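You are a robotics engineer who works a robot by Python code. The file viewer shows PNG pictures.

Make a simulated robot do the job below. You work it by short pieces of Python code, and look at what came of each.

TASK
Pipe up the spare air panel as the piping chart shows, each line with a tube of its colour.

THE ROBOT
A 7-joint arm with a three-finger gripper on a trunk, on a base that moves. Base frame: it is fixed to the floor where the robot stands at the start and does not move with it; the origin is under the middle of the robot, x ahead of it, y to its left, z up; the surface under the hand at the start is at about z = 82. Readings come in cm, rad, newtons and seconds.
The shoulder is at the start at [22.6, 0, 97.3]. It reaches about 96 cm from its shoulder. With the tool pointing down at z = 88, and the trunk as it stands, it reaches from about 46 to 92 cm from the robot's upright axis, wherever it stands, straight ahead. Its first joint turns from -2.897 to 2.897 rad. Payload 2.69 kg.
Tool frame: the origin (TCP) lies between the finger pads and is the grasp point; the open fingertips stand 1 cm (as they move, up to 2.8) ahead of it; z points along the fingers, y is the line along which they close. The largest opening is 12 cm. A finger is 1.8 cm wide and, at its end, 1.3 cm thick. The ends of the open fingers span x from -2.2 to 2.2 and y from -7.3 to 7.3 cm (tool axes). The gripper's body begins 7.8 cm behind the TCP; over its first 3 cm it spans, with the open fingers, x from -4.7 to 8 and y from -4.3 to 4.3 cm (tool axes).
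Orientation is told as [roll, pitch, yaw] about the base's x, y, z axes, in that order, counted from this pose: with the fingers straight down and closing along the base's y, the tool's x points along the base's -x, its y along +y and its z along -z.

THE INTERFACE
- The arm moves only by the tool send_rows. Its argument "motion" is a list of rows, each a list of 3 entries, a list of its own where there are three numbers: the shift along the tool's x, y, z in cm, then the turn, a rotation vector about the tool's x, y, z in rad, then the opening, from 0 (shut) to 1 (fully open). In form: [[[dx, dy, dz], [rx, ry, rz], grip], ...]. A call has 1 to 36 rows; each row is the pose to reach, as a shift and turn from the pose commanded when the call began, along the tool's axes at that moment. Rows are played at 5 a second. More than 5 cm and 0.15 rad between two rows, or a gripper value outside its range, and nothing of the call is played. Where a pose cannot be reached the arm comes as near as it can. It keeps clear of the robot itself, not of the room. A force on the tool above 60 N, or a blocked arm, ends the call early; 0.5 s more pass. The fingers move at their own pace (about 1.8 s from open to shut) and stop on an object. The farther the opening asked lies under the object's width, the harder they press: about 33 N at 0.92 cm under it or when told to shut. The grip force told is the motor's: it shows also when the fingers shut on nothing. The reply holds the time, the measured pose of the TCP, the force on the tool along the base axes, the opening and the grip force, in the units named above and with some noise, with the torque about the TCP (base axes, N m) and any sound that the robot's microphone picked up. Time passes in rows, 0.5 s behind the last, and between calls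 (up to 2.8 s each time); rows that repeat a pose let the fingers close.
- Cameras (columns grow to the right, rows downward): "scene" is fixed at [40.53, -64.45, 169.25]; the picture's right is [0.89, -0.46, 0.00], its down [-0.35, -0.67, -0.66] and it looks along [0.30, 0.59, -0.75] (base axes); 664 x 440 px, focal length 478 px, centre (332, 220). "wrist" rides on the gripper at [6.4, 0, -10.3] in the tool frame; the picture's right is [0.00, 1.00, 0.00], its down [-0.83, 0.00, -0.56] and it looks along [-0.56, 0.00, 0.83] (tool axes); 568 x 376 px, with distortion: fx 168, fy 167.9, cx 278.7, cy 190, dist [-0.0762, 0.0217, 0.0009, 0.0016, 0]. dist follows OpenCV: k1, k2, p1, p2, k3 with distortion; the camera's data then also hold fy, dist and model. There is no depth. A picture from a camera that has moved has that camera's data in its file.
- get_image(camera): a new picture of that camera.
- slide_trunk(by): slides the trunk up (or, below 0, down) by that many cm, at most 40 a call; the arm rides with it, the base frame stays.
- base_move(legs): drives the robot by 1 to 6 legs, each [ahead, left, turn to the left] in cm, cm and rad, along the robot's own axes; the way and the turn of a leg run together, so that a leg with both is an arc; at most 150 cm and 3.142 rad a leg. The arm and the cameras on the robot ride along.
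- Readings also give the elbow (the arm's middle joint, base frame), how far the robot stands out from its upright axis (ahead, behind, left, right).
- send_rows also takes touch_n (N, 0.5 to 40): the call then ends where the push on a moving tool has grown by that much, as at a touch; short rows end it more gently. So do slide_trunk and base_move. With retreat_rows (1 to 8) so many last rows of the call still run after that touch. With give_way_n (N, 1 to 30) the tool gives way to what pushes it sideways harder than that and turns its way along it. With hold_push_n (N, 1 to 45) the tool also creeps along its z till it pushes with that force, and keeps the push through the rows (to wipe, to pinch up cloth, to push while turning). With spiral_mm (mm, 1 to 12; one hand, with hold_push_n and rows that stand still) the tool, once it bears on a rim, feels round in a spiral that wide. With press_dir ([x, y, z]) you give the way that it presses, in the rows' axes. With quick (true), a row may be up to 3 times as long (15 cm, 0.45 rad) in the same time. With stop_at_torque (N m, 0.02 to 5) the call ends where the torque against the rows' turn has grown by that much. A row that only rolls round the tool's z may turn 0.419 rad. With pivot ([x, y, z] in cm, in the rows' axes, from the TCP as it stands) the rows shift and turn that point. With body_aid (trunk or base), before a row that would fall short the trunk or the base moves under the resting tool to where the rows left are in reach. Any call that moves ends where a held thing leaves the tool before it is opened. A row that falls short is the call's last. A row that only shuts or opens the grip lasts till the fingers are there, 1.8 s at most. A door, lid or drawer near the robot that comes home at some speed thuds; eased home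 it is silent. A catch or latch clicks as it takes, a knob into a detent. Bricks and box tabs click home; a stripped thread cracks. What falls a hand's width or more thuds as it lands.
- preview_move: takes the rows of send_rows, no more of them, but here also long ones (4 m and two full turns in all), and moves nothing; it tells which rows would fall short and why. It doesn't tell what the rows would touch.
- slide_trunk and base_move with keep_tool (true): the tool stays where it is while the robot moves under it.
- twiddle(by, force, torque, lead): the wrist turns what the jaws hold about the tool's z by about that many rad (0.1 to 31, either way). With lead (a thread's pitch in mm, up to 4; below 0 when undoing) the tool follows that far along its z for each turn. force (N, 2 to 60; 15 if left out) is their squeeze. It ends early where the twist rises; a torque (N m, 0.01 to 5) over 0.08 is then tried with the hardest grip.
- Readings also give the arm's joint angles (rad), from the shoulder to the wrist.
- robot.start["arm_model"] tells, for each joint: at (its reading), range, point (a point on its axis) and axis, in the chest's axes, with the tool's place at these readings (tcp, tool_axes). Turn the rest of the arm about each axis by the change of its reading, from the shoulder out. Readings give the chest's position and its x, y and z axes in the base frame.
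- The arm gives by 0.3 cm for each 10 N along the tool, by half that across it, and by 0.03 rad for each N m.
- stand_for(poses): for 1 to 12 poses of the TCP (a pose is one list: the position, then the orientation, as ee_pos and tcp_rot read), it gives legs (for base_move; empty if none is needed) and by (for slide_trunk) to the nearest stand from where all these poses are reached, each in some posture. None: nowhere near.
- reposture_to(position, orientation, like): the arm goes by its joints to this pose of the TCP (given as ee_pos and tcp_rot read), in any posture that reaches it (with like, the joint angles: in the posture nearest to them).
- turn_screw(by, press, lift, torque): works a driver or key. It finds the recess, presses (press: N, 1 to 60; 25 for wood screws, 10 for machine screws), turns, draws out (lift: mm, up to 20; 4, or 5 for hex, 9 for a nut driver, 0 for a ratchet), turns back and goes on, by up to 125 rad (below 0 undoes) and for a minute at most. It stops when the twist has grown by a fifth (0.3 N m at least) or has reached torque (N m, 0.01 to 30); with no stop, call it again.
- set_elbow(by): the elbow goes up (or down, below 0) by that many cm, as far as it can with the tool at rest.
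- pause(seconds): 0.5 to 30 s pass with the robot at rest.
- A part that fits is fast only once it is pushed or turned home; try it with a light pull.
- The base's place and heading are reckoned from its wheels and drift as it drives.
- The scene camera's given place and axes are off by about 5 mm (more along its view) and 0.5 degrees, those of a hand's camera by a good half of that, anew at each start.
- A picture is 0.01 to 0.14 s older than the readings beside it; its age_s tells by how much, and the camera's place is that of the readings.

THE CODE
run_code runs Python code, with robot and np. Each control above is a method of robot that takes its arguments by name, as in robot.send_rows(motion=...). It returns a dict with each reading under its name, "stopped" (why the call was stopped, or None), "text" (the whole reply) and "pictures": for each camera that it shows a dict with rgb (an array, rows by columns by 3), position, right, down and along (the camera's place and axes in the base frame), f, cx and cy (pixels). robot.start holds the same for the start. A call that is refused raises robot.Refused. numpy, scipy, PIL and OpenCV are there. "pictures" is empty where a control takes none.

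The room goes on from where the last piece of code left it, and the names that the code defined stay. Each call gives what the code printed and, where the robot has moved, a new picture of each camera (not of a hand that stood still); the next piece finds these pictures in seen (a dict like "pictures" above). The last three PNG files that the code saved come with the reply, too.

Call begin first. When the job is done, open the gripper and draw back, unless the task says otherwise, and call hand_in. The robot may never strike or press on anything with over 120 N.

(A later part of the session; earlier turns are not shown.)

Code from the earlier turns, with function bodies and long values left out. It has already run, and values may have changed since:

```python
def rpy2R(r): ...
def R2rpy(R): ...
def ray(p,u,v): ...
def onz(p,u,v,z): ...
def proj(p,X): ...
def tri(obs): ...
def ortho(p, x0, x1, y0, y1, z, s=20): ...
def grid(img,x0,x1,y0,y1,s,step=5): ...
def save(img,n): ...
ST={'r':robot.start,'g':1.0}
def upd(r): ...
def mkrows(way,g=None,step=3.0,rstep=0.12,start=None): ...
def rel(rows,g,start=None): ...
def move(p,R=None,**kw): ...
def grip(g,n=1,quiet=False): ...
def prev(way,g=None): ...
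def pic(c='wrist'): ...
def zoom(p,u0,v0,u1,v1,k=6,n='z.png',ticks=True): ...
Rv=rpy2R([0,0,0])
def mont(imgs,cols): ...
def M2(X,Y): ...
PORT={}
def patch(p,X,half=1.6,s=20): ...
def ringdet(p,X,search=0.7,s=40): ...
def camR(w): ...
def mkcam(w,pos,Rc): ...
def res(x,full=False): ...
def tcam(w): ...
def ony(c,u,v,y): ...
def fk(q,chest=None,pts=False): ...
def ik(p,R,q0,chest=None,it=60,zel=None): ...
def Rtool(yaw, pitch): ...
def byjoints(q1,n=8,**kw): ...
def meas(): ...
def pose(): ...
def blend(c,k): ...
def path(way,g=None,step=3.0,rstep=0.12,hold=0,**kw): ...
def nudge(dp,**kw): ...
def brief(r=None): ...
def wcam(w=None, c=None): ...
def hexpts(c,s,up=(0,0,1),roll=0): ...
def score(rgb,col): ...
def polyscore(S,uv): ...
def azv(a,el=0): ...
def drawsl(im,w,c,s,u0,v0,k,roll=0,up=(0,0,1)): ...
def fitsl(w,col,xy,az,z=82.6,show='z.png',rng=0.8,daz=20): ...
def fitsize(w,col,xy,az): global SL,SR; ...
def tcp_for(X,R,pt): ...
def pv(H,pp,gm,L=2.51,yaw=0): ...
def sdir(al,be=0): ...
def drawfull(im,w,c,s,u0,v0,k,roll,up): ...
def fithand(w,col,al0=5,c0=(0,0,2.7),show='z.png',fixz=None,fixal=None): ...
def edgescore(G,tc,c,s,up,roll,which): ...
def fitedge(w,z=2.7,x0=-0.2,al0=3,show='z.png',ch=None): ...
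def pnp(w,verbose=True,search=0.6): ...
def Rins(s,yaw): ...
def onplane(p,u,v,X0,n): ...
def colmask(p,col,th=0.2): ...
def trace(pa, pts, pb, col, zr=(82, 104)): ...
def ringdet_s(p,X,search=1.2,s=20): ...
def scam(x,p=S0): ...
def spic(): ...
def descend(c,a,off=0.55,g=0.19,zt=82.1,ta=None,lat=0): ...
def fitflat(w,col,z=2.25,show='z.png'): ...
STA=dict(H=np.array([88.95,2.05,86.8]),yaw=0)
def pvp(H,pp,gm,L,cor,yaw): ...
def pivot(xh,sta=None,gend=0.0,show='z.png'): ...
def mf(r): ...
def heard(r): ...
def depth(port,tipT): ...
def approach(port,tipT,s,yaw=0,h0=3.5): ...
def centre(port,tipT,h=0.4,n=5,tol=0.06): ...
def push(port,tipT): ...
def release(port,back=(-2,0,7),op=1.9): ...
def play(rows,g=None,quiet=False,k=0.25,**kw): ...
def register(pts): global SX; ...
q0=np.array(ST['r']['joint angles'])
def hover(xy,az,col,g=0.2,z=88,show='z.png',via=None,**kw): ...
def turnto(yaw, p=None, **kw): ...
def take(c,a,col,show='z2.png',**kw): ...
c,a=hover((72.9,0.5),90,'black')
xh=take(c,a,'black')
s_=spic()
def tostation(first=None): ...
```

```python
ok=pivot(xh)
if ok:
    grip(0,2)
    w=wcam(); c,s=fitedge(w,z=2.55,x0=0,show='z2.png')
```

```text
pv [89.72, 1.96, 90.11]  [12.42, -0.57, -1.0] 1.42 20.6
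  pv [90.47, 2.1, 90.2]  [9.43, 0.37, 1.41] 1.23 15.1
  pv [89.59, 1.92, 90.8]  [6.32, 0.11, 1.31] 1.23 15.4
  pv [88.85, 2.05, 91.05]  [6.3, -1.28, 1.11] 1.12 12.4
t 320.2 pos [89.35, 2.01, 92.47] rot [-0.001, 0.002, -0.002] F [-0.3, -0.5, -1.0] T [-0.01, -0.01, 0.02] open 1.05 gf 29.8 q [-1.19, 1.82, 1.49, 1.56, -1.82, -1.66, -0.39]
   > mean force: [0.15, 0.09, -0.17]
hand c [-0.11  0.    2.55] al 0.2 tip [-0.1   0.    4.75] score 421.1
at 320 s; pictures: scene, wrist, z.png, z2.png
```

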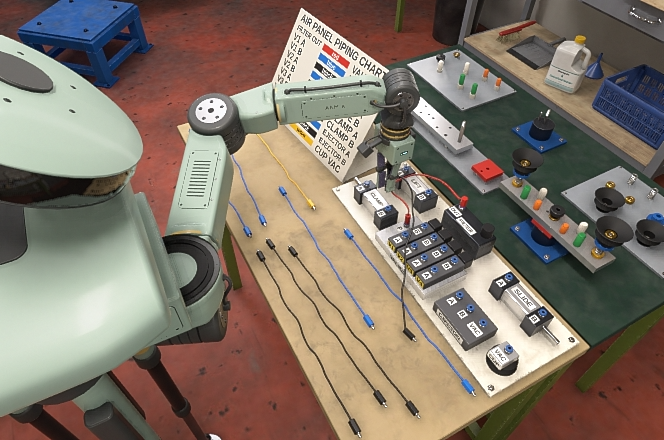

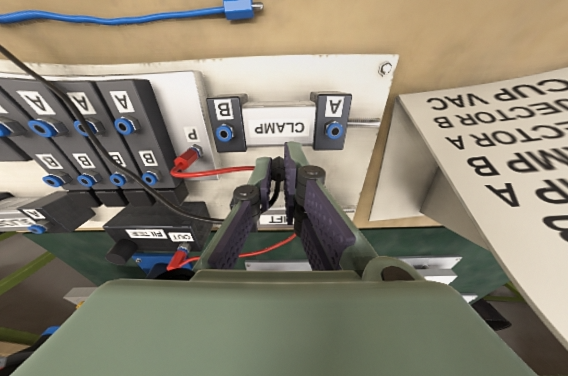

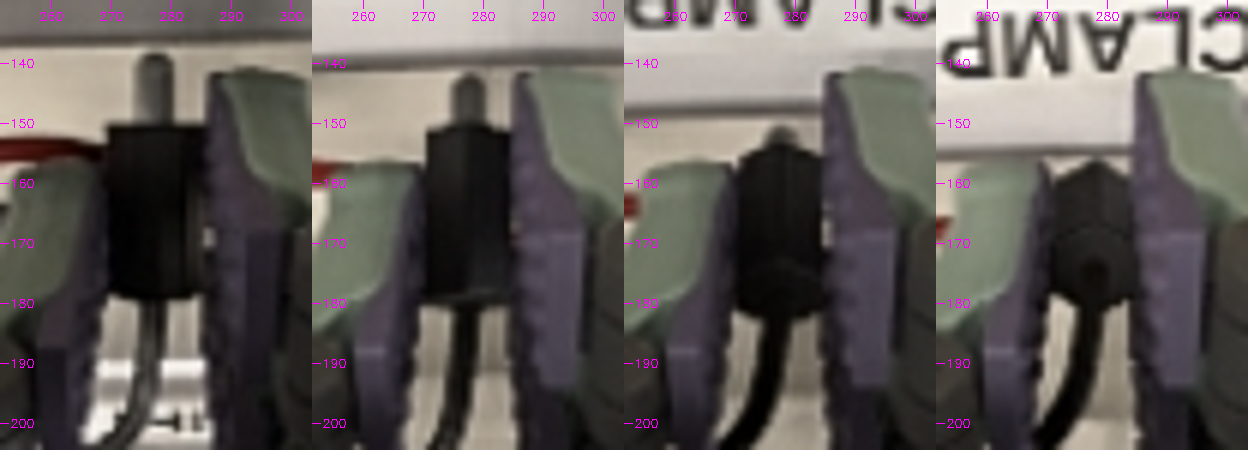

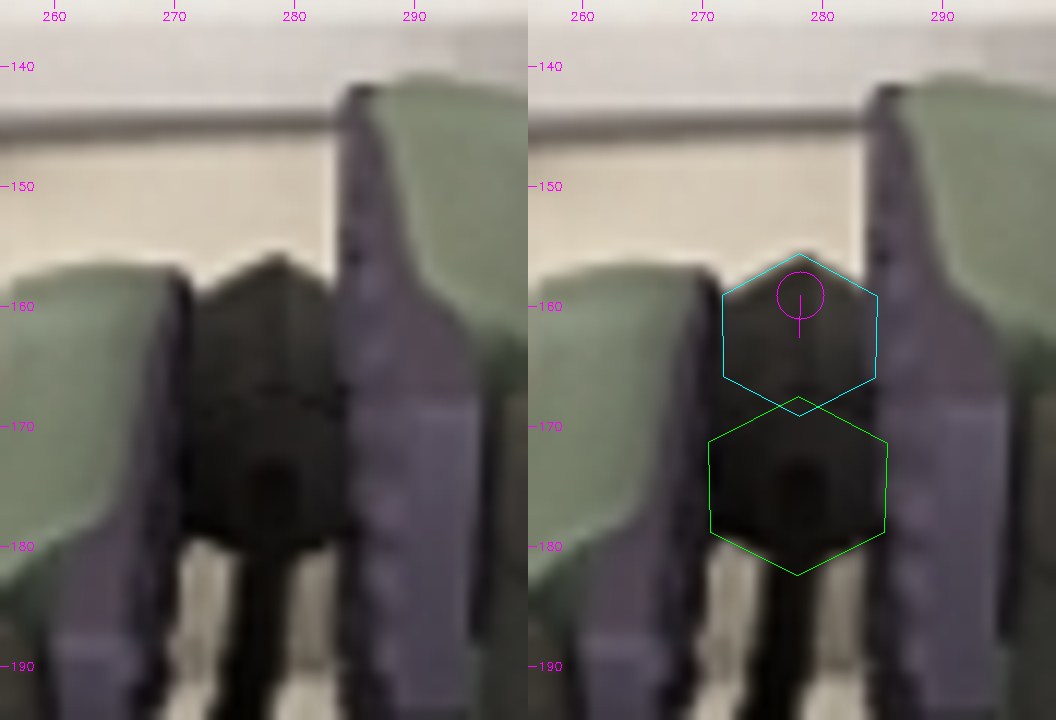

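```python
def inhand(show='z2.png'):
    w=wcam(); c,s=fitedge(w,z=2.45,x0=0,al0=0,show=show)
    if ST['r']['opening']<1.15:
        z=float(np.clip(2.45+c[0]/0.49,2.15,2.8)); c=np.array([0,c[1],z]); s=sdir(0); print('in groove, z',round(z,2))
    return c+2.2*s,s
tipT,s=inhand(None)
path([((88,1,101),Rv),((89,-13,102),Rv)],step=2,touch_n=6,quiet=True)
if approach('V2 B',tipT,s):
    centre('V2 B',tipT)
    zoom(pic(),228,110,328,210,7,'z.png')
    ok=push('V2 B',tipT)
```

```text
hand c [-0.06  0.    2.45] al -0.4 tip [-0.07  0.    4.65] score 444.4
in groove, z 2.33
pnp n 15 dp [-0.03  0.03 -0.02] dr [ 0.     -0.0014 -0.0009] res 0.55
  tip-port [-0.   -0.04  0.9 ]
  tip-port [-0.09  0.02  0.42]
  tip-port [-0.   -0.05  0.43]
  first resistance [-0.   -0.05 -0.46] [0.6, -0.1, 0.2] []
  push [ 0.36 -0.57  2.39] [-0.   -0.05 -0.46] []
  push [-0.19 -0.49  5.73] [-0.   -0.05 -0.51] []
  push [-0.86 -0.42  7.67] [ 0.   -0.05 -0.58] []
  push [-0.89 -2.32 11.17] [ 0.   -0.05 -0.68] []
    ['heard: snap']
  push [-0.98 -1.13  8.7 ] [ 0.01 -0.05 -0.95] ['heard: snap']
  push [-1.28 -1.65 10.  ] [ 0.02 -0.05 -1.08] []
  push [-0.42  0.58 14.33] [ 0.02 -0.05 -1.08] []
  pull [-0.08 -0.75 -0.14] [ 0.02 -0.05 -1.08] []
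  pull [-0.13 -0.37 -5.08] [ 0.01 -0.05 -1.08] []
  snap ['heard: snap'] holds True
at 350 s; pictures: scene, wrist, z.png
```

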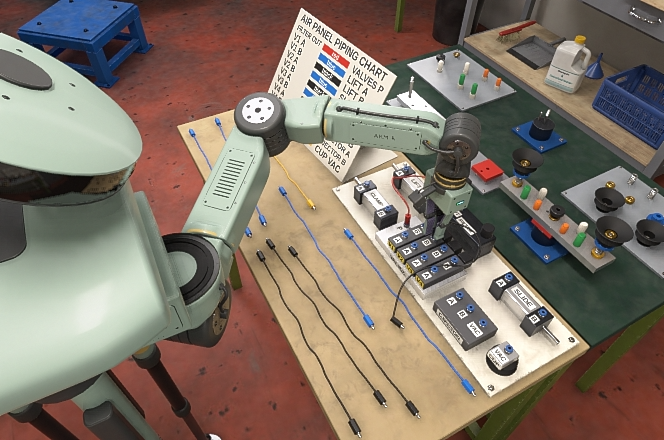

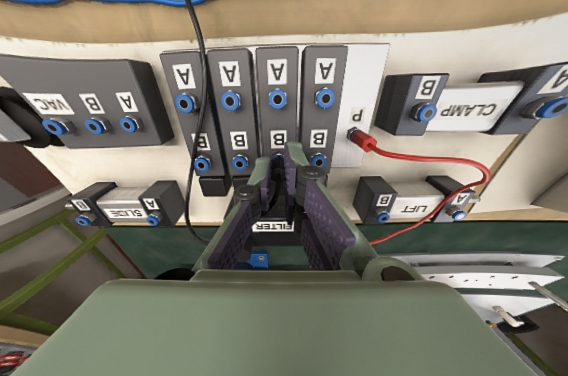

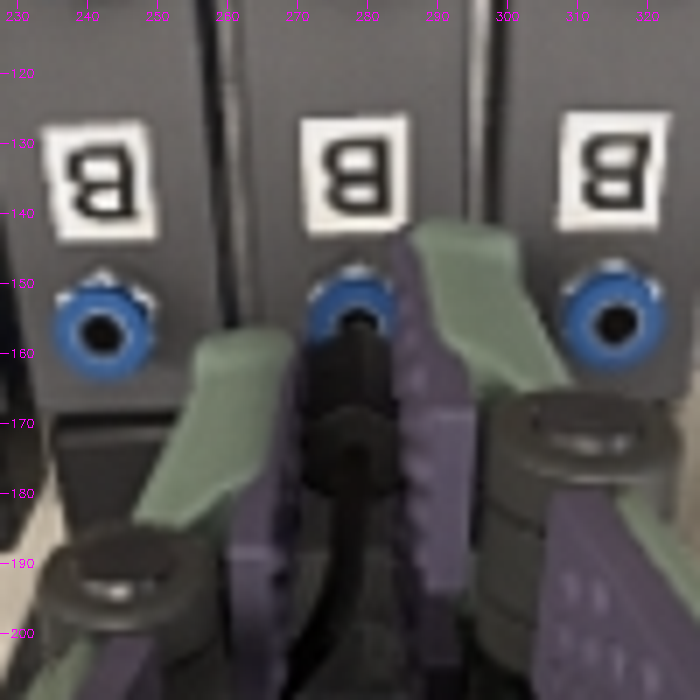

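```python
release('V2 B',back=(-1,0,8))
path([((84,-16,105),Rv),((77,-24,100),Rv)],g=0.6,quiet=True)
def look(x0=55,x1=85,y0=-50,y1=0,z=82.6,s=22,n='o1.png'):
    w=wcam(); save(grid(ortho(w,x0,x1,y0,y1,z,s),x0,x1,y0,y1,s,step=5),n); return w
w=look(); s_=spic(); zoom(s_,340,170,560,370,5,'z3.png')
```

```text
at 357 s; pictures: scene, wrist, o1.png, z3.png
```

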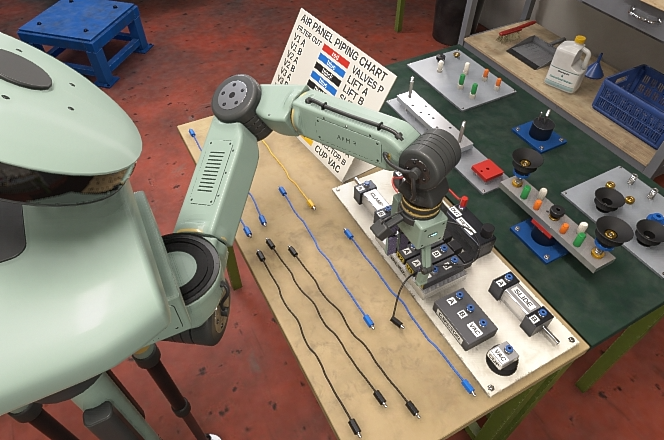

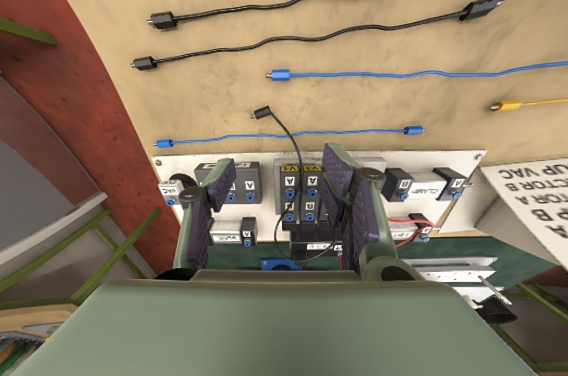

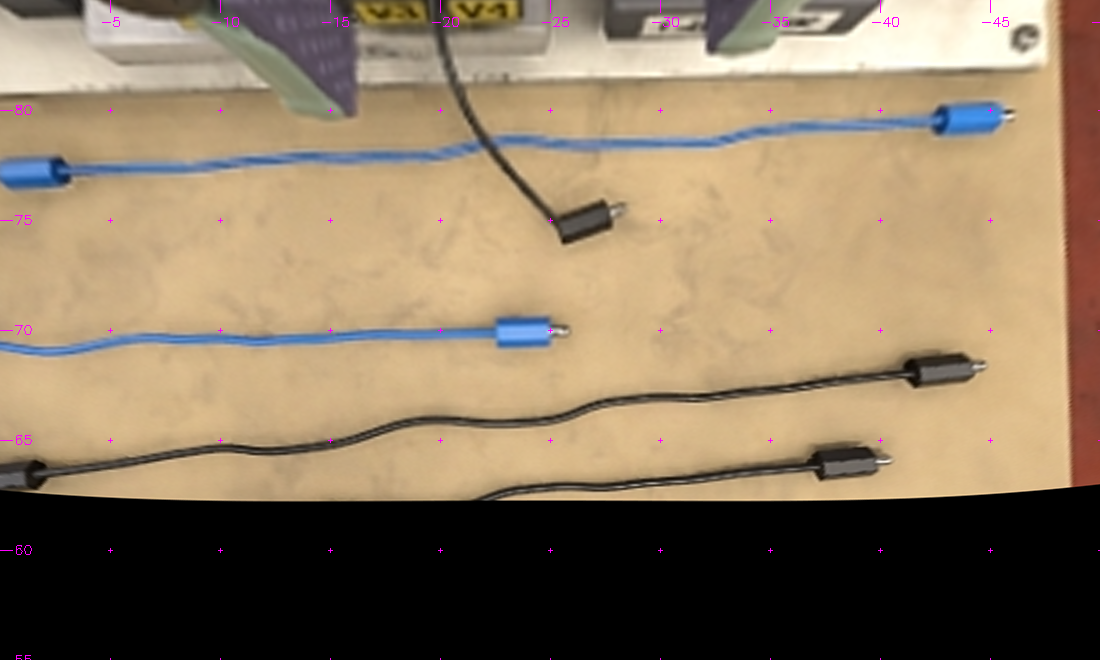

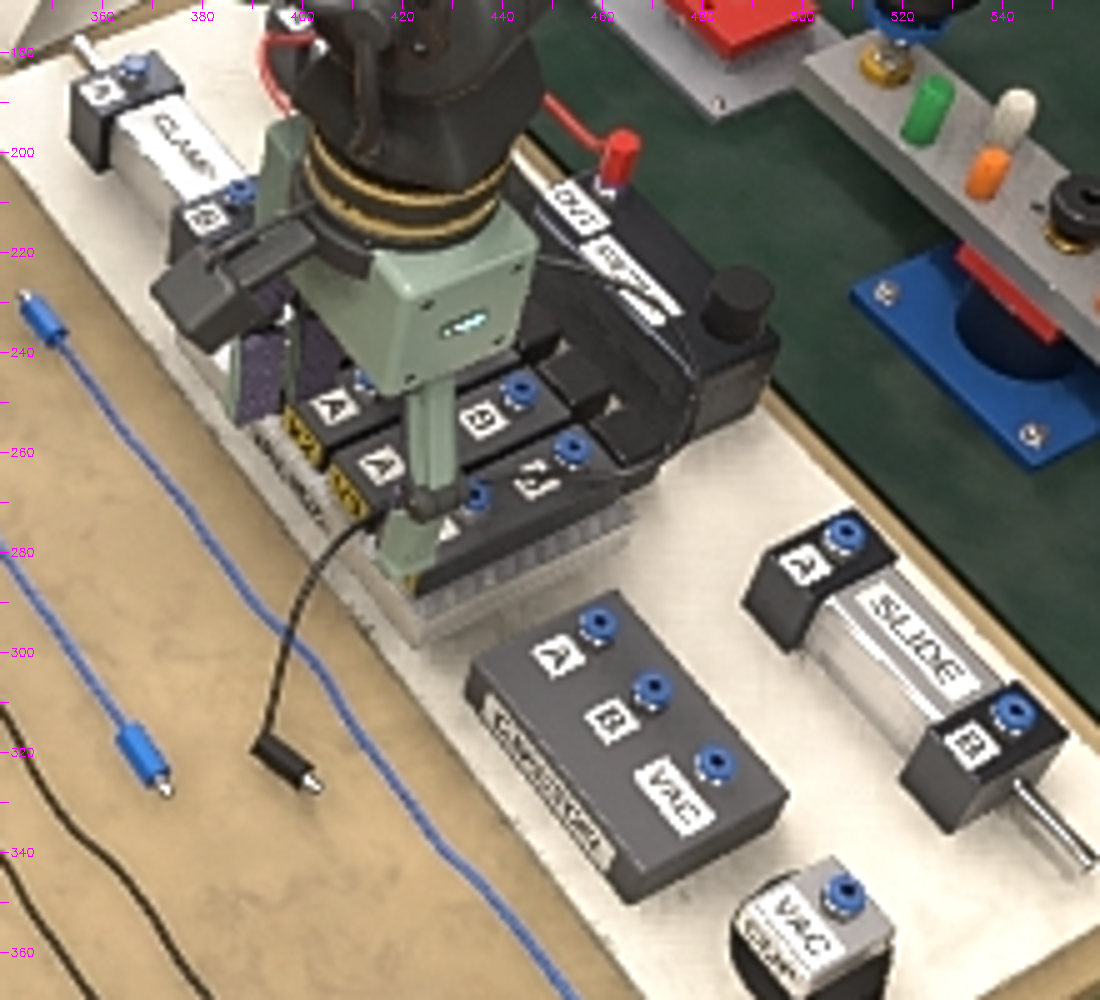

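```python
c,a=fitsl(w,'black',(74.95,-26.55),-70,show=None)
ta=-108
turnto(ta+180,(c[0],c[1],92),g=0.3)
move((c[0],c[1],88),Rtool(ta+180,0),quiet=True)
w=wcam(); c,a=fitsl(w,'black',c[:2],a,show='z.png')
r=descend(c,a,off=0.1,g=0.29,ta=ta,lat=0.15)
nudge((0,0,0.1),quiet=True)
grip(0.9/12,2)
w=wcam(); zoom(w,228,110,328,210,7,'z2.png')
```

```text
sleeve [ 74.89 -26.5   82.6 ] az -71.9 fill 0.44
sleeve [ 74.94 -26.46  82.6 ] az -72.1 fill 0.88
touch z [75.12, -26.36, 85.01] True [0.1, 0.1, 1.4]
t 366.0 pos [75.31, -26.29, 85.01] rot [-0.003, 0.007, 1.259] F [-0.4, 0.3, 0.1] T [0.0, -0.02, -0.02] open 1.41 gf 11.8 q [-0.93, 1.83, 1.54, 2.24, -1.8, -1.43, -2.55]
   > mean force: [0.0, 0.05, -0.17]
at 366 s; pictures: scene, wrist, z.png, z2.png
```

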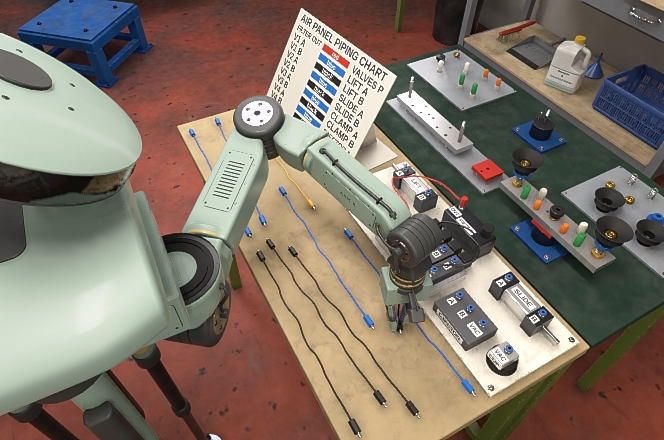

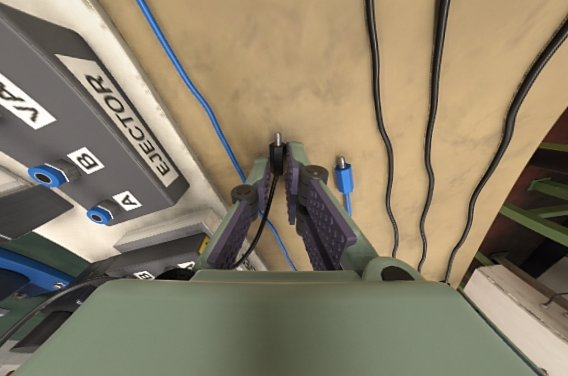

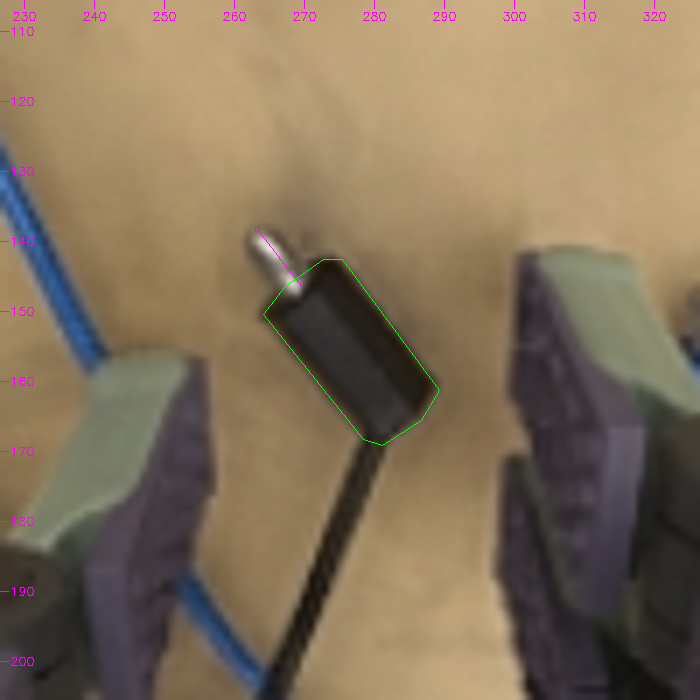

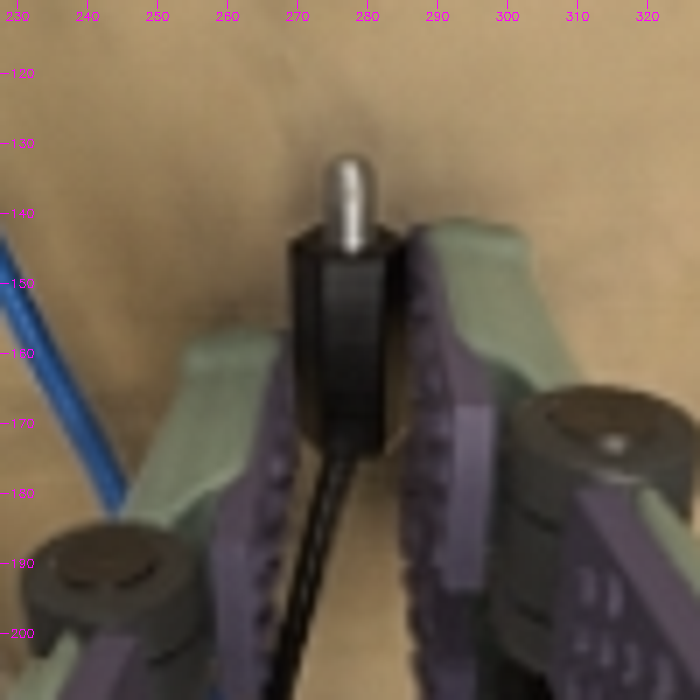

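```python
grip(0.19,2,quiet=True); nudge((0,0,1.7),quiet=True)
p,R=pose(); cc=p+0.9*azv(ta)
w=wcam(); c,a=fitsl(w,'black',cc[:2],ta,show='z.png')
xh=take(c,a,'black')
```

```text
sleeve [ 74.86 -26.87  82.6 ] az -98.0 fill 0.86
touch z [74.96, -26.31, 84.89] True [0.3, 0.4, -0.2]
opening 1.4 21.3
in hand x 0.56 score 498
at 373 s; pictures: scene, wrist, z.png, z2.png
```

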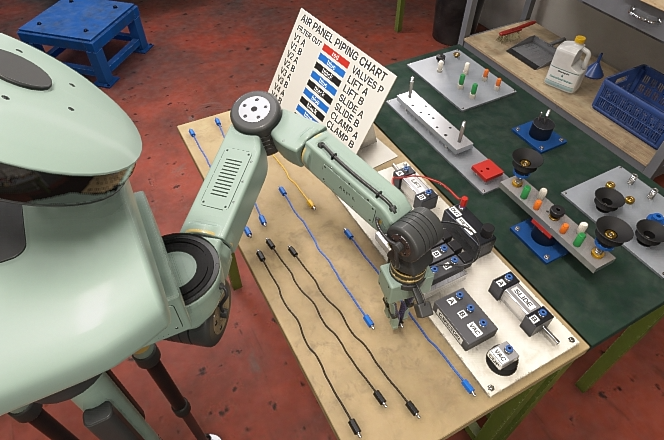

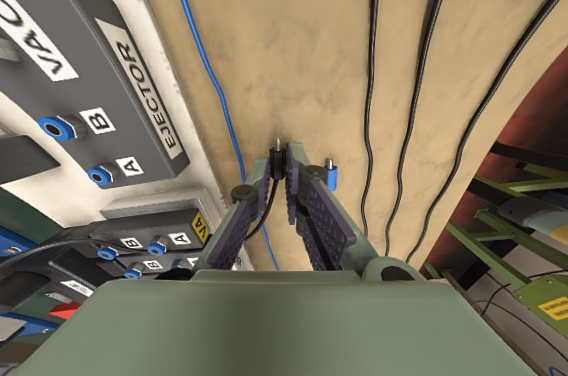

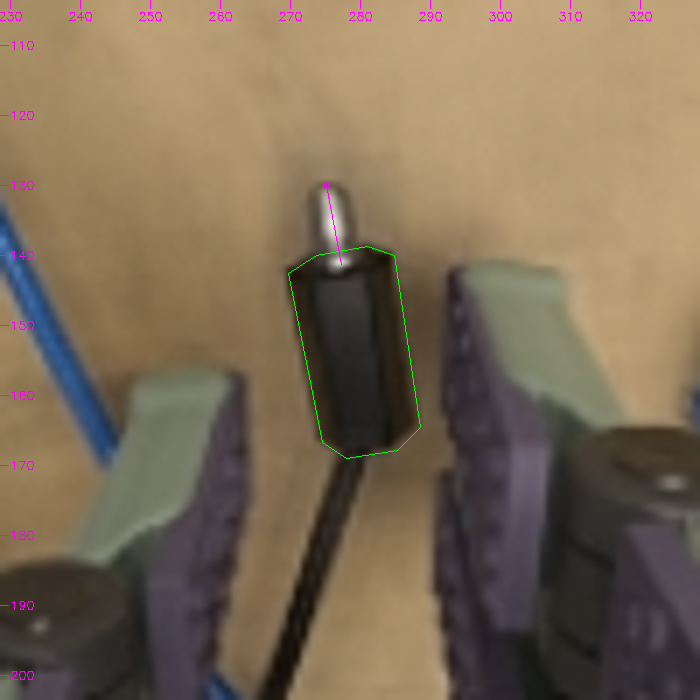

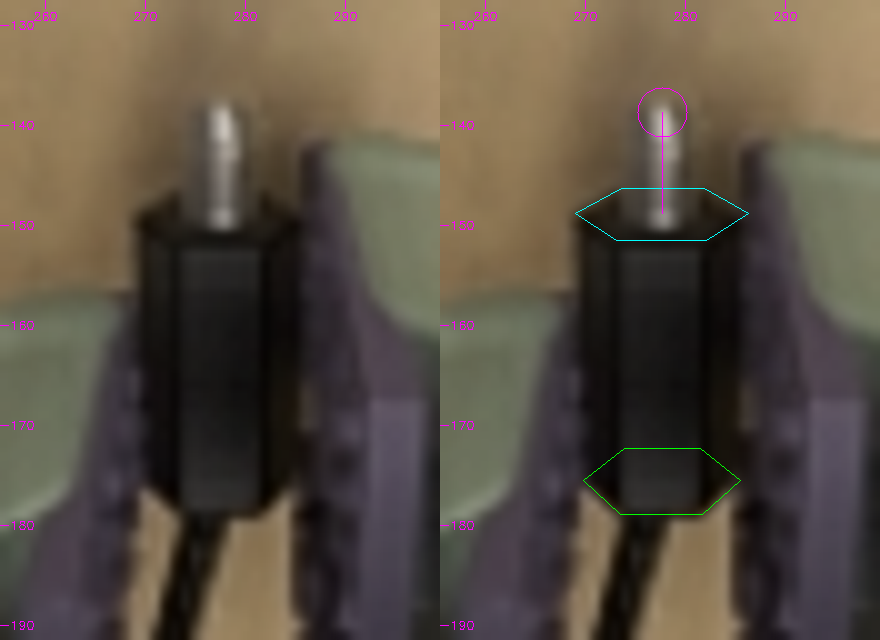

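```python
def sta_of(cyl):
    m=(PORT[cyl+' A']+PORT[cyl+' B'])/2; m0=(PORT['CLAMP A']+PORT['CLAMP B'])/2
    return dict(H=STA['H']+m-m0,yaw=0)
SS=sta_of('SLIDE'); print(SS)
r=path([((76,-28,100),Rtool(70,0)),((88,-36,105),Rtool(20,10)),((97,-36,104),Rtool(0,30)),((102,-35.3,98),Rtool(0,45))],step=2.5,touch_n=6)
prev([pvp(SS['H'],45,45,2.55,np.array([0,0,2.25]),0),pvp(SS['H'],90,45,2.55,np.array([0,0,2.25]),0),((102.3,-35.3,93),Rv)])
s_=spic(); zoom(s_,380,170,600,370,5,'z3.png'); print(ST['r']['elbow'])
```

```text
{'H': array([101.39625062, -35.28971698,  86.75822862]), 'yaw': 0}
t 391.2 pos [101.89, -35.43, 98.09] rot [0.004, -0.787, -0.009] F [-0.7, -0.4, -0.5] T [0.02, 0.02, 0.01] open 1.4 gf 21.5 q [-0.57, 1.81, 1.47, 1.78, -1.07, -1.37, -1.29]
every row is in reach
[70.1, -2.65, 111.96]
at 391 s; pictures: scene, wrist, z3.png
```

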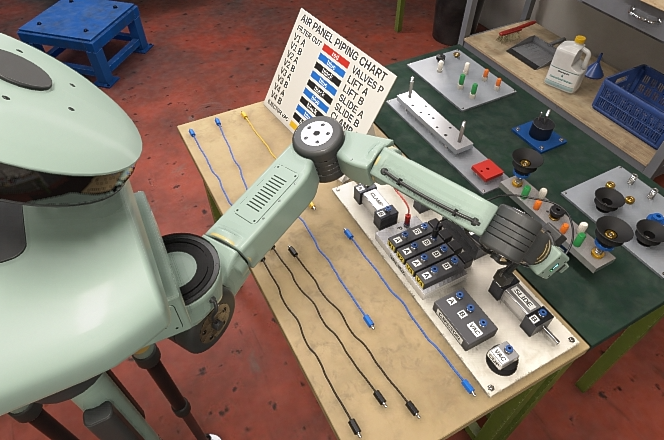

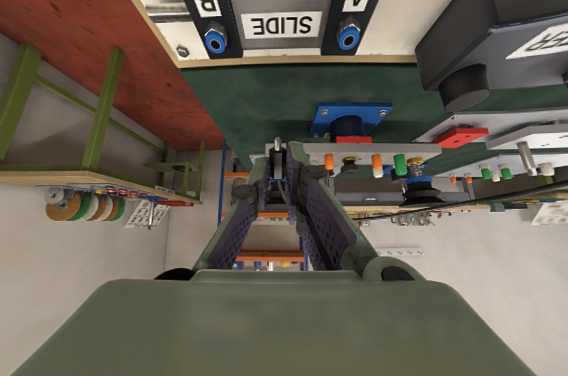

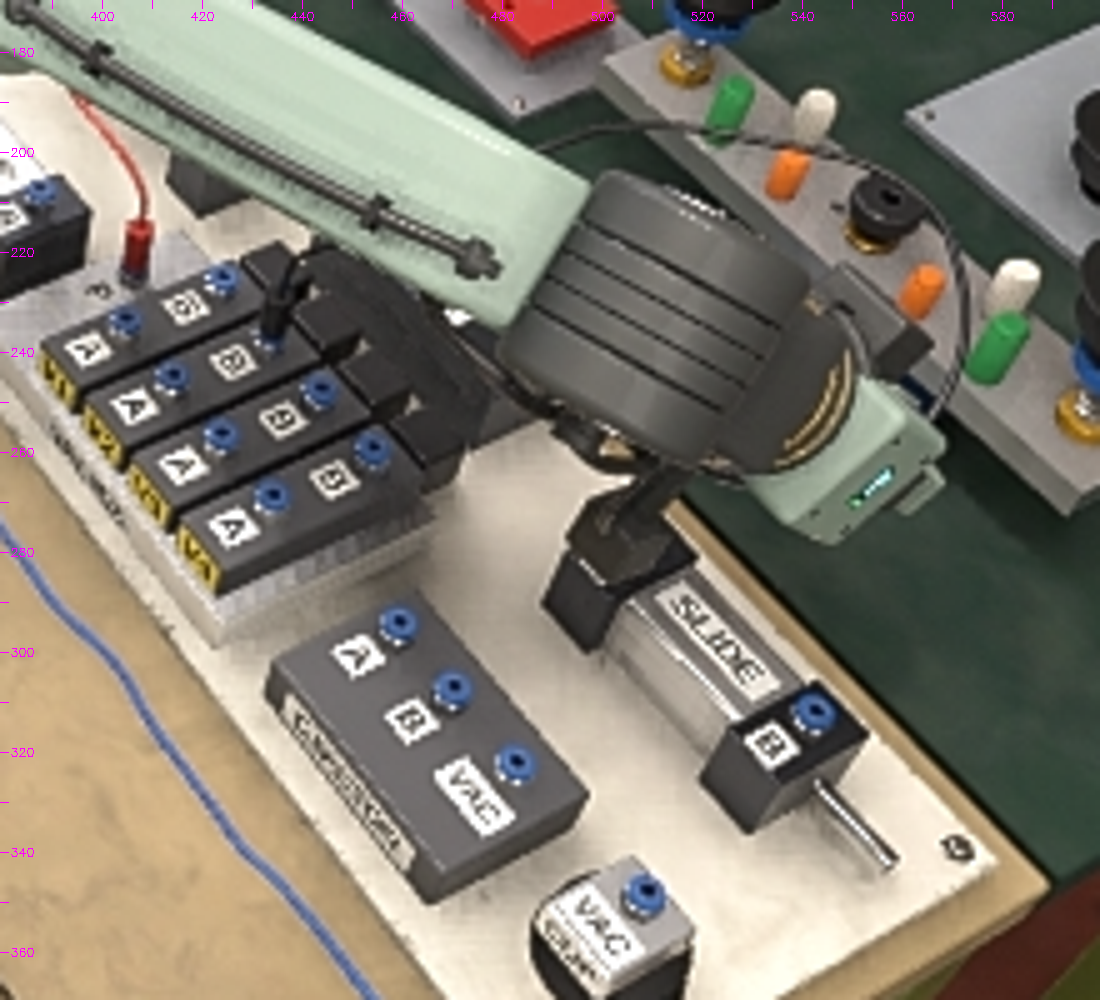

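```python
ok=pivot(xh,SS)
if ok:
    grip(0,2)
    tipT,s=inhand()
```

```text
pv [102.17, -35.35, 90.24]  [4.92, -0.95, 0.39] 1.25 17.9
  pv [103.1, -35.23, 90.12]  [10.02, 0.46, -0.25] 1.25 17.1
  pv [102.2, -35.16, 90.87]  [7.07, -0.58, 1.14] 1.25 17.1
  pv [101.25, -35.34, 90.96]  [4.99, 0.11, 1.69] 1.11 13.8
t 410.5 pos [101.76, -35.22, 92.38] rot [0.001, -0.001, 0.003] F [0.4, -0.7, -0.2] T [0.02, 0.03, 0.02] open 1.1 gf 30.8 q [-0.25, 1.73, 1.46, 0.99, -1.65, -1.75, -0.77]
   > mean force: [-0.11, 0.19, -0.12]
hand c [-0.01 -0.    2.45] al -1.1 tip [-0.05 -0.    4.65] score 263.0
in groove, z 2.43
at 411 s; pictures: scene, wrist, z.png, z2.png
```

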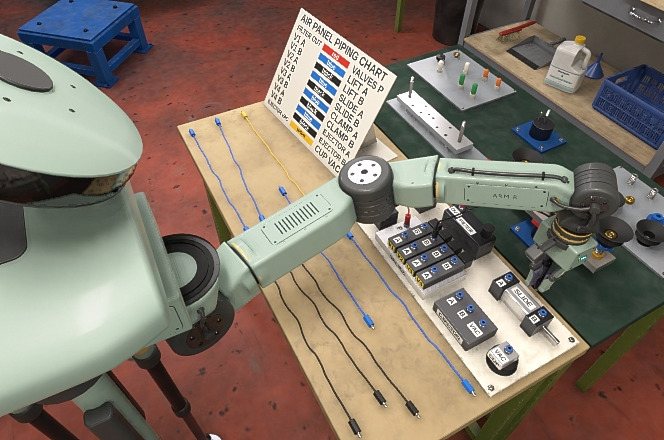

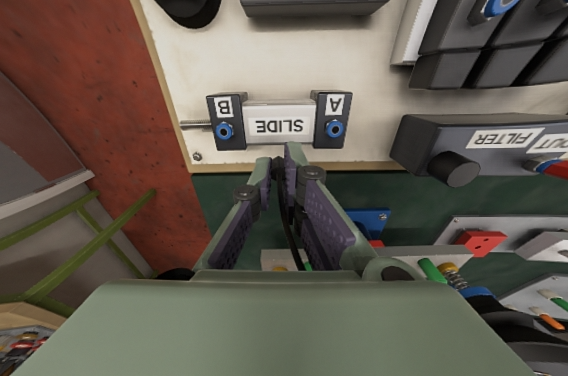

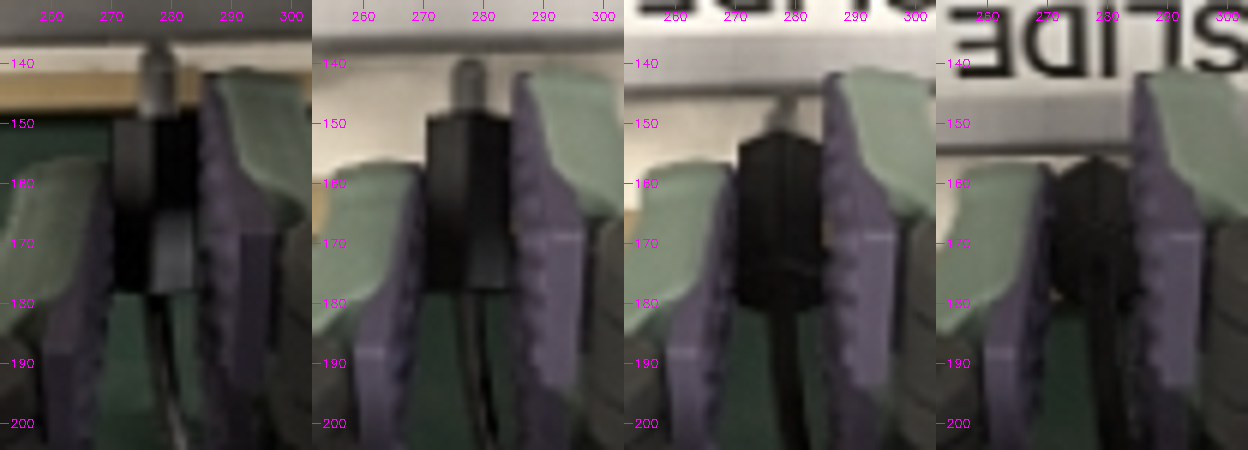

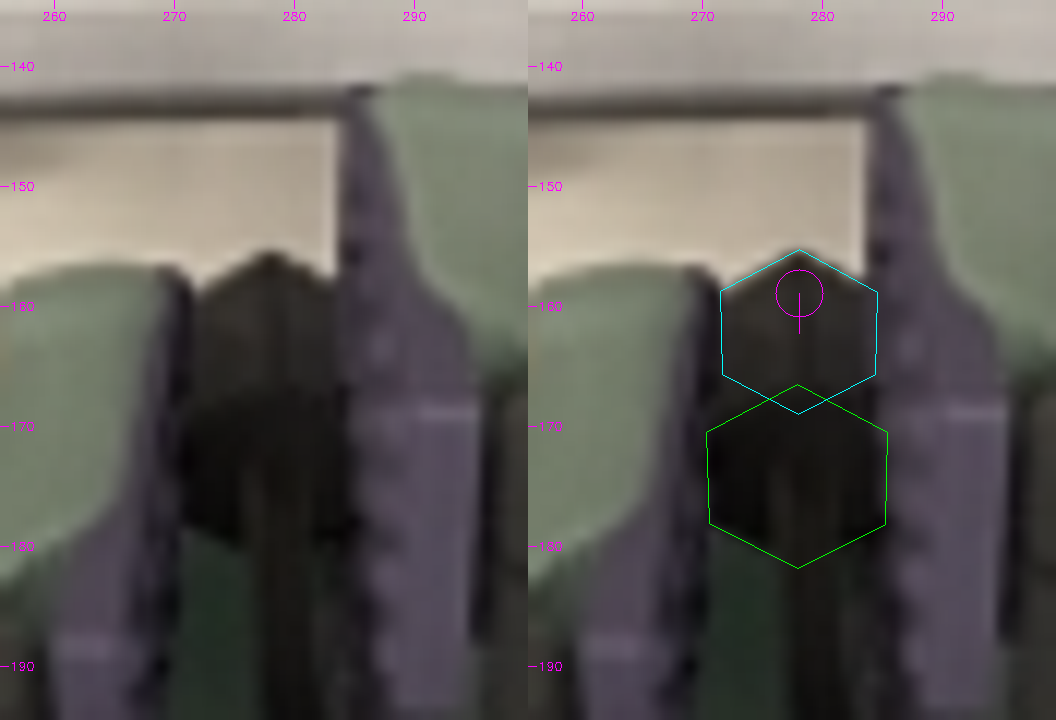

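```python
nudge((0,0,3.5),quiet=True)
if approach('SLIDE B',tipT,s,h0=2.5):
    centre('SLIDE B',tipT)
    zoom(pic(),228,110,328,210,7,'z.png')
    ok=push('SLIDE B',tipT)
```

```text
pnp n 5 dp [-0.02 -0.09  0.06] dr [-0.0111  0.002   0.0001] res 0.56
  tip-port [-0.01 -0.16  0.99]
  tip-port [0.02 0.06 0.26]
  tip-port [0.01 0.03 0.37]
  first resistance [ 0.    0.03 -0.4 ] [1.0, -0.1, 0.9] []
  push [ 0.8  -0.79  3.7 ] [-0.02  0.02 -0.37] []
  push [0.61 0.22 5.38] [-0.    0.02 -0.41] []
  push [ 0.77 -0.3   7.03] [-0.01 -0.   -0.48] []
  push [ 1.18 -0.12  9.75] [-0.02 -0.03 -0.54] []
  push [ 1.22 -0.06 11.95] [-0.03 -0.06 -0.58] []
    ['heard: snap']
  push [ 1.13 -0.75 10.22] [ 0.07  0.1  -1.18] ['heard: snap']
  push [ 1.51 -0.4  11.64] [ 0.11  0.15 -1.25] []
  push [ 1.72 -0.26 15.79] [ 0.14  0.19 -1.32] []
  pull [ 2.65 -2.33  2.83] [ 0.03  0.   -1.05] []
  pull [ 2.24 -2.96 -0.68] [ 0.   -0.04 -0.99] []
  snap ['heard: snap'] holds False
at 431 s; pictures: scene, wrist, z.png
```

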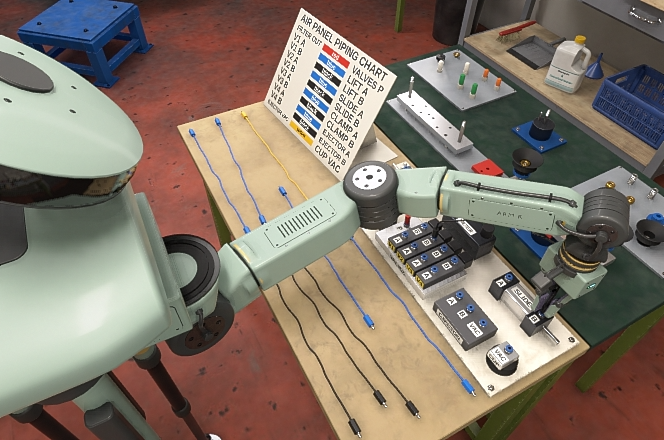

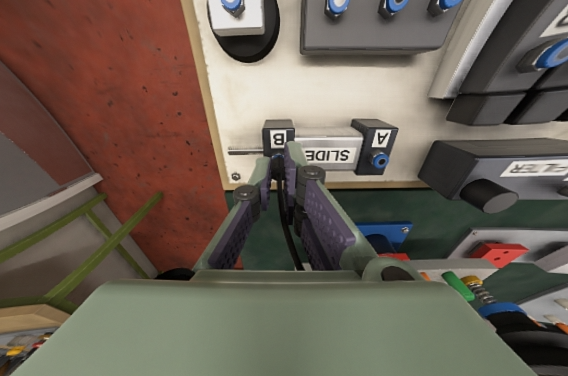

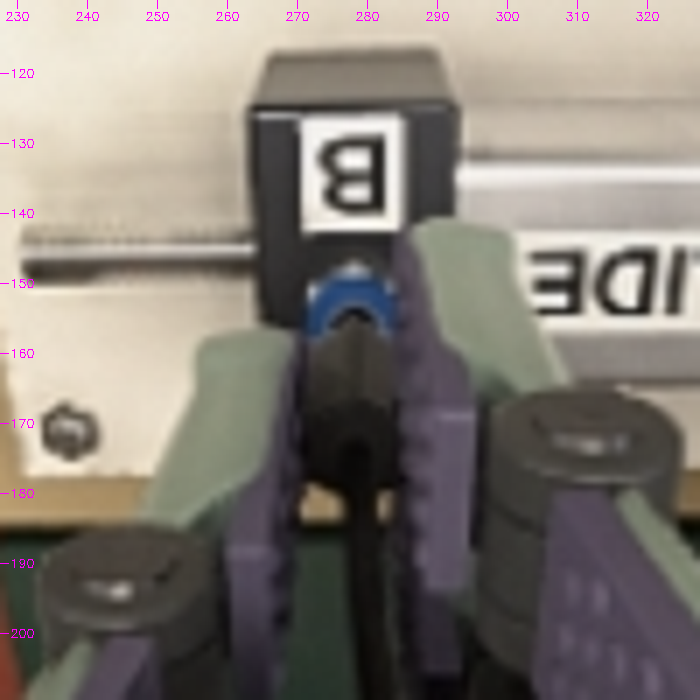

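```python
def depth(port,tipT):
    c0=ST['c']; ST['c']=meas()
    w=pic(); p,R1=pnp(w,False); ST['c']=c0
    return (p+R1@tipT-PORT[port]).round(2)
for i in range(4):
    r=nudge((0,0,0.15),step=0.08,hold=2,quiet=True); F=mf(r); print(F,r['ee_pos'],depth('SLIDE B',tipT))
    if F[2]<-5.5: break
nudge((0,0,F[2]*0.035),step=0.15,quiet=True)
```

```text
[ 1.93 -2.91 -2.23] [99.13, -40.04, 92.05] [ 0.03 -0.02 -1.01]
[-0.9  -1.29 -6.89] [99.15, -40.05, 92.05] [-0.   -0.01 -1.03]
at 433 s; pictures: scene, wrist
```

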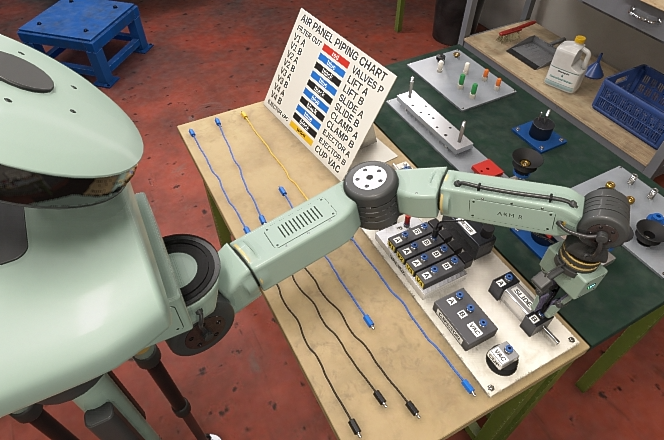

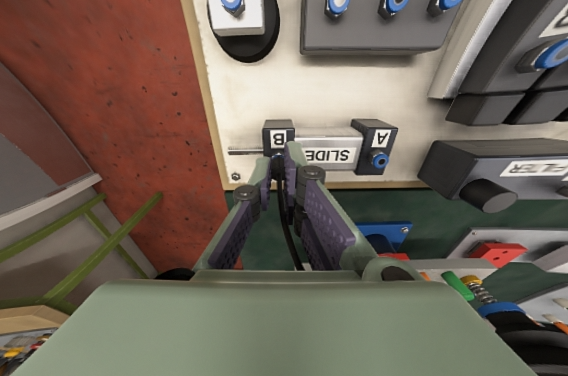

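```python
release('SLIDE B',back=(-3,0,6))
path([((88,-34,104),Rv),((76,-14,103),Rv)],g=0.2,quiet=True)
turnto(-90,(77,-2,95))
s_=spic(); zoom(s_,380,170,600,370,5,'z3.png')
c,a=hover((77.4,-1.65),90,'blue')
xh=take(c,a,'blue')
```

```text
sleeve [77.25 -1.7  82.6 ] az 91.4 fill 0.84
touch z [77.37, -2.13, 84.85] True [0.3, 0.6, 0.6]
opening 1.4 22.5
in hand x 0.55 score 422
at 452 s; pictures: scene, wrist, z3.png, z.png, z2.png
```

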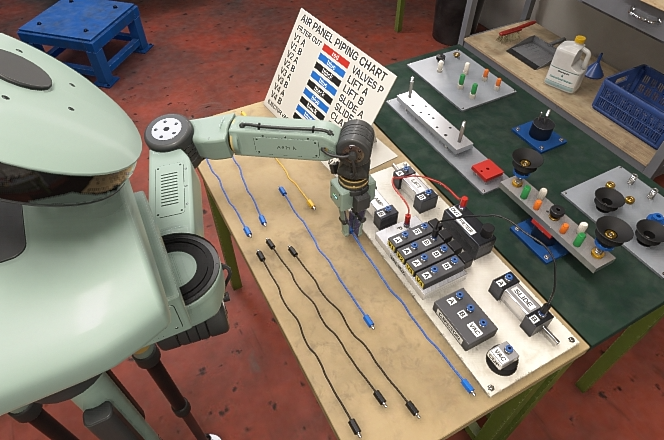

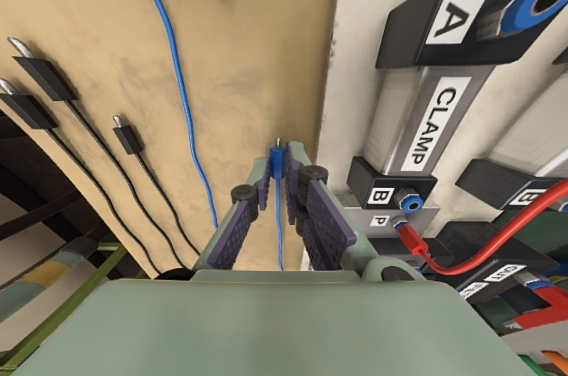

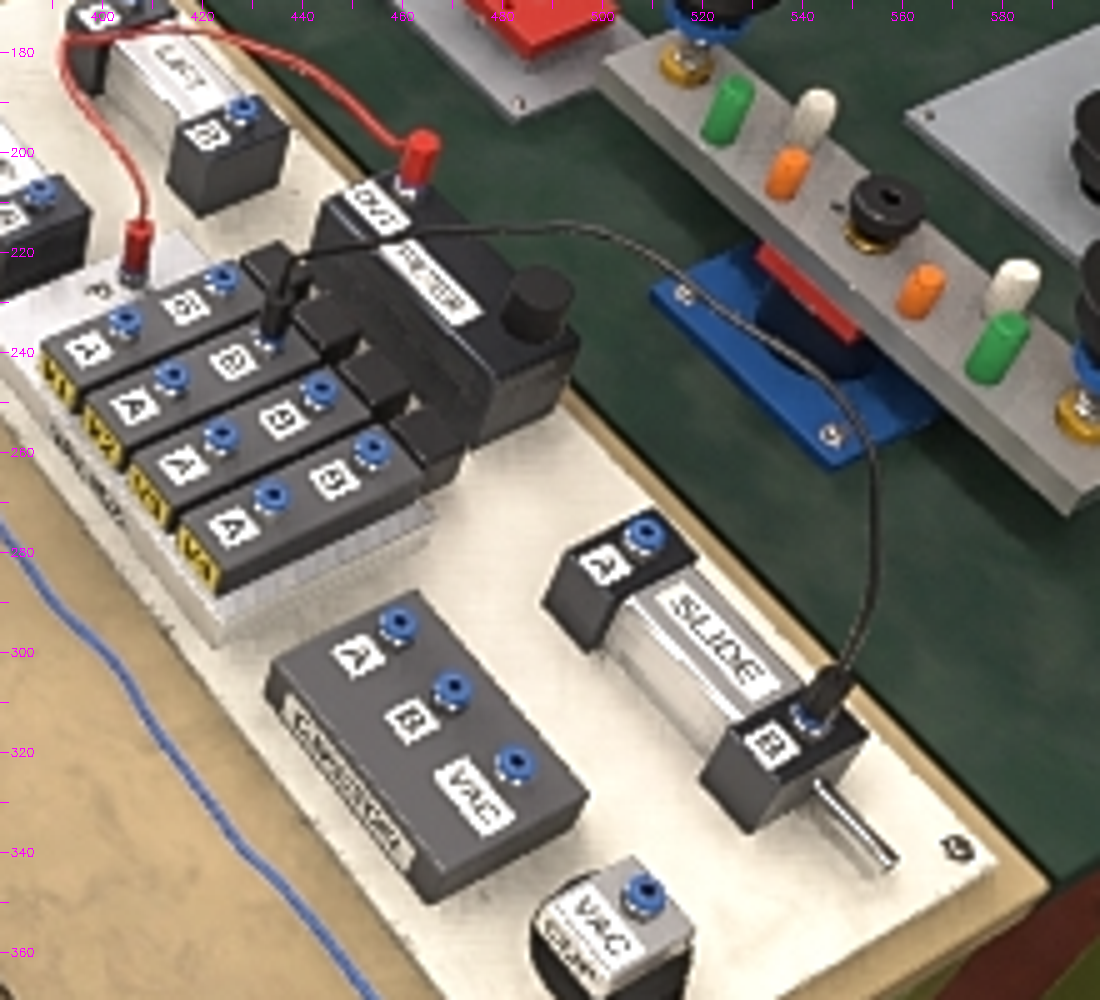

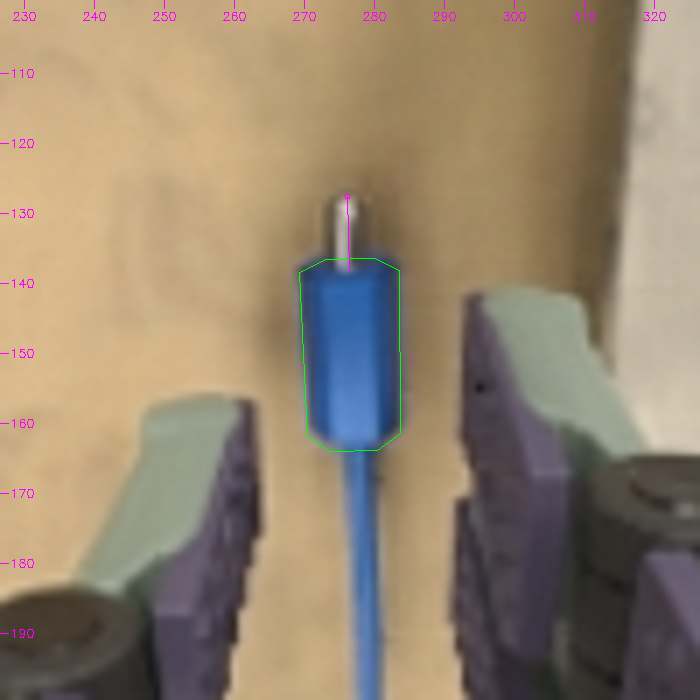

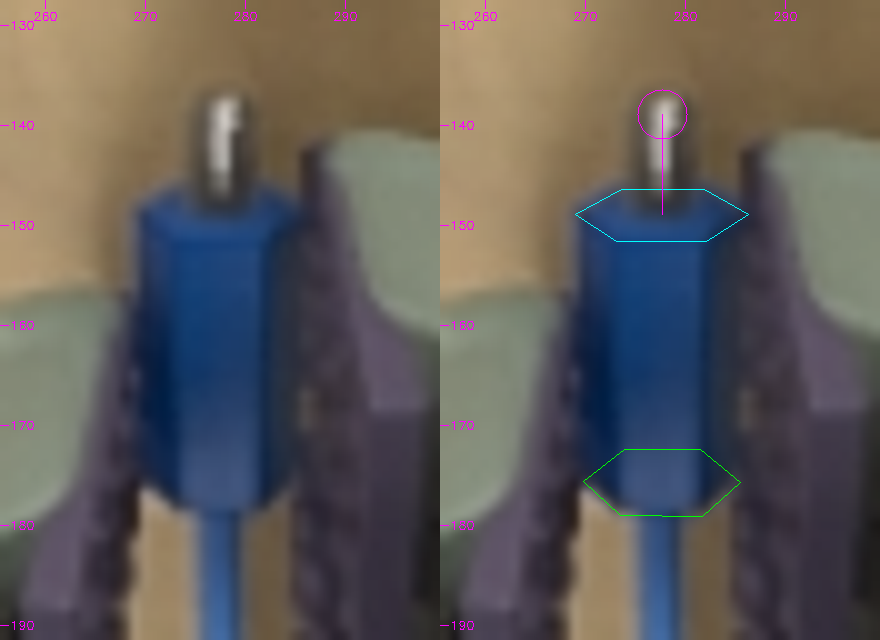

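```python
if tostation([((72,2,92),Rtool(-85,0)),((66,8,95),Rtool(-70,0))]):
    ok=pivot(xh)
    if ok:
        grip(0,2,quiet=True); tipT,s=inhand()
```

```text
pv [90.07, 2.11, 90.17]  [6.38, -0.02, -0.86] 1.4 19.6
  pv [90.71, 2.06, 90.34]  [8.02, 2.15, 0.37] 1.21 15.4
  pv [89.81, 1.93, 90.77]  [6.19, 0.83, 1.68] 1.21 15.1
  pv [89.04, 1.95, 90.95]  [4.02, 0.27, -0.6] 1.21 14.2
hand c [ 0.   -0.04  2.45] al -2.6 tip [-0.09 -0.04  4.65] score 428.2
at 489 s; pictures: scene, wrist, z3.png, z.png, z2.png
```

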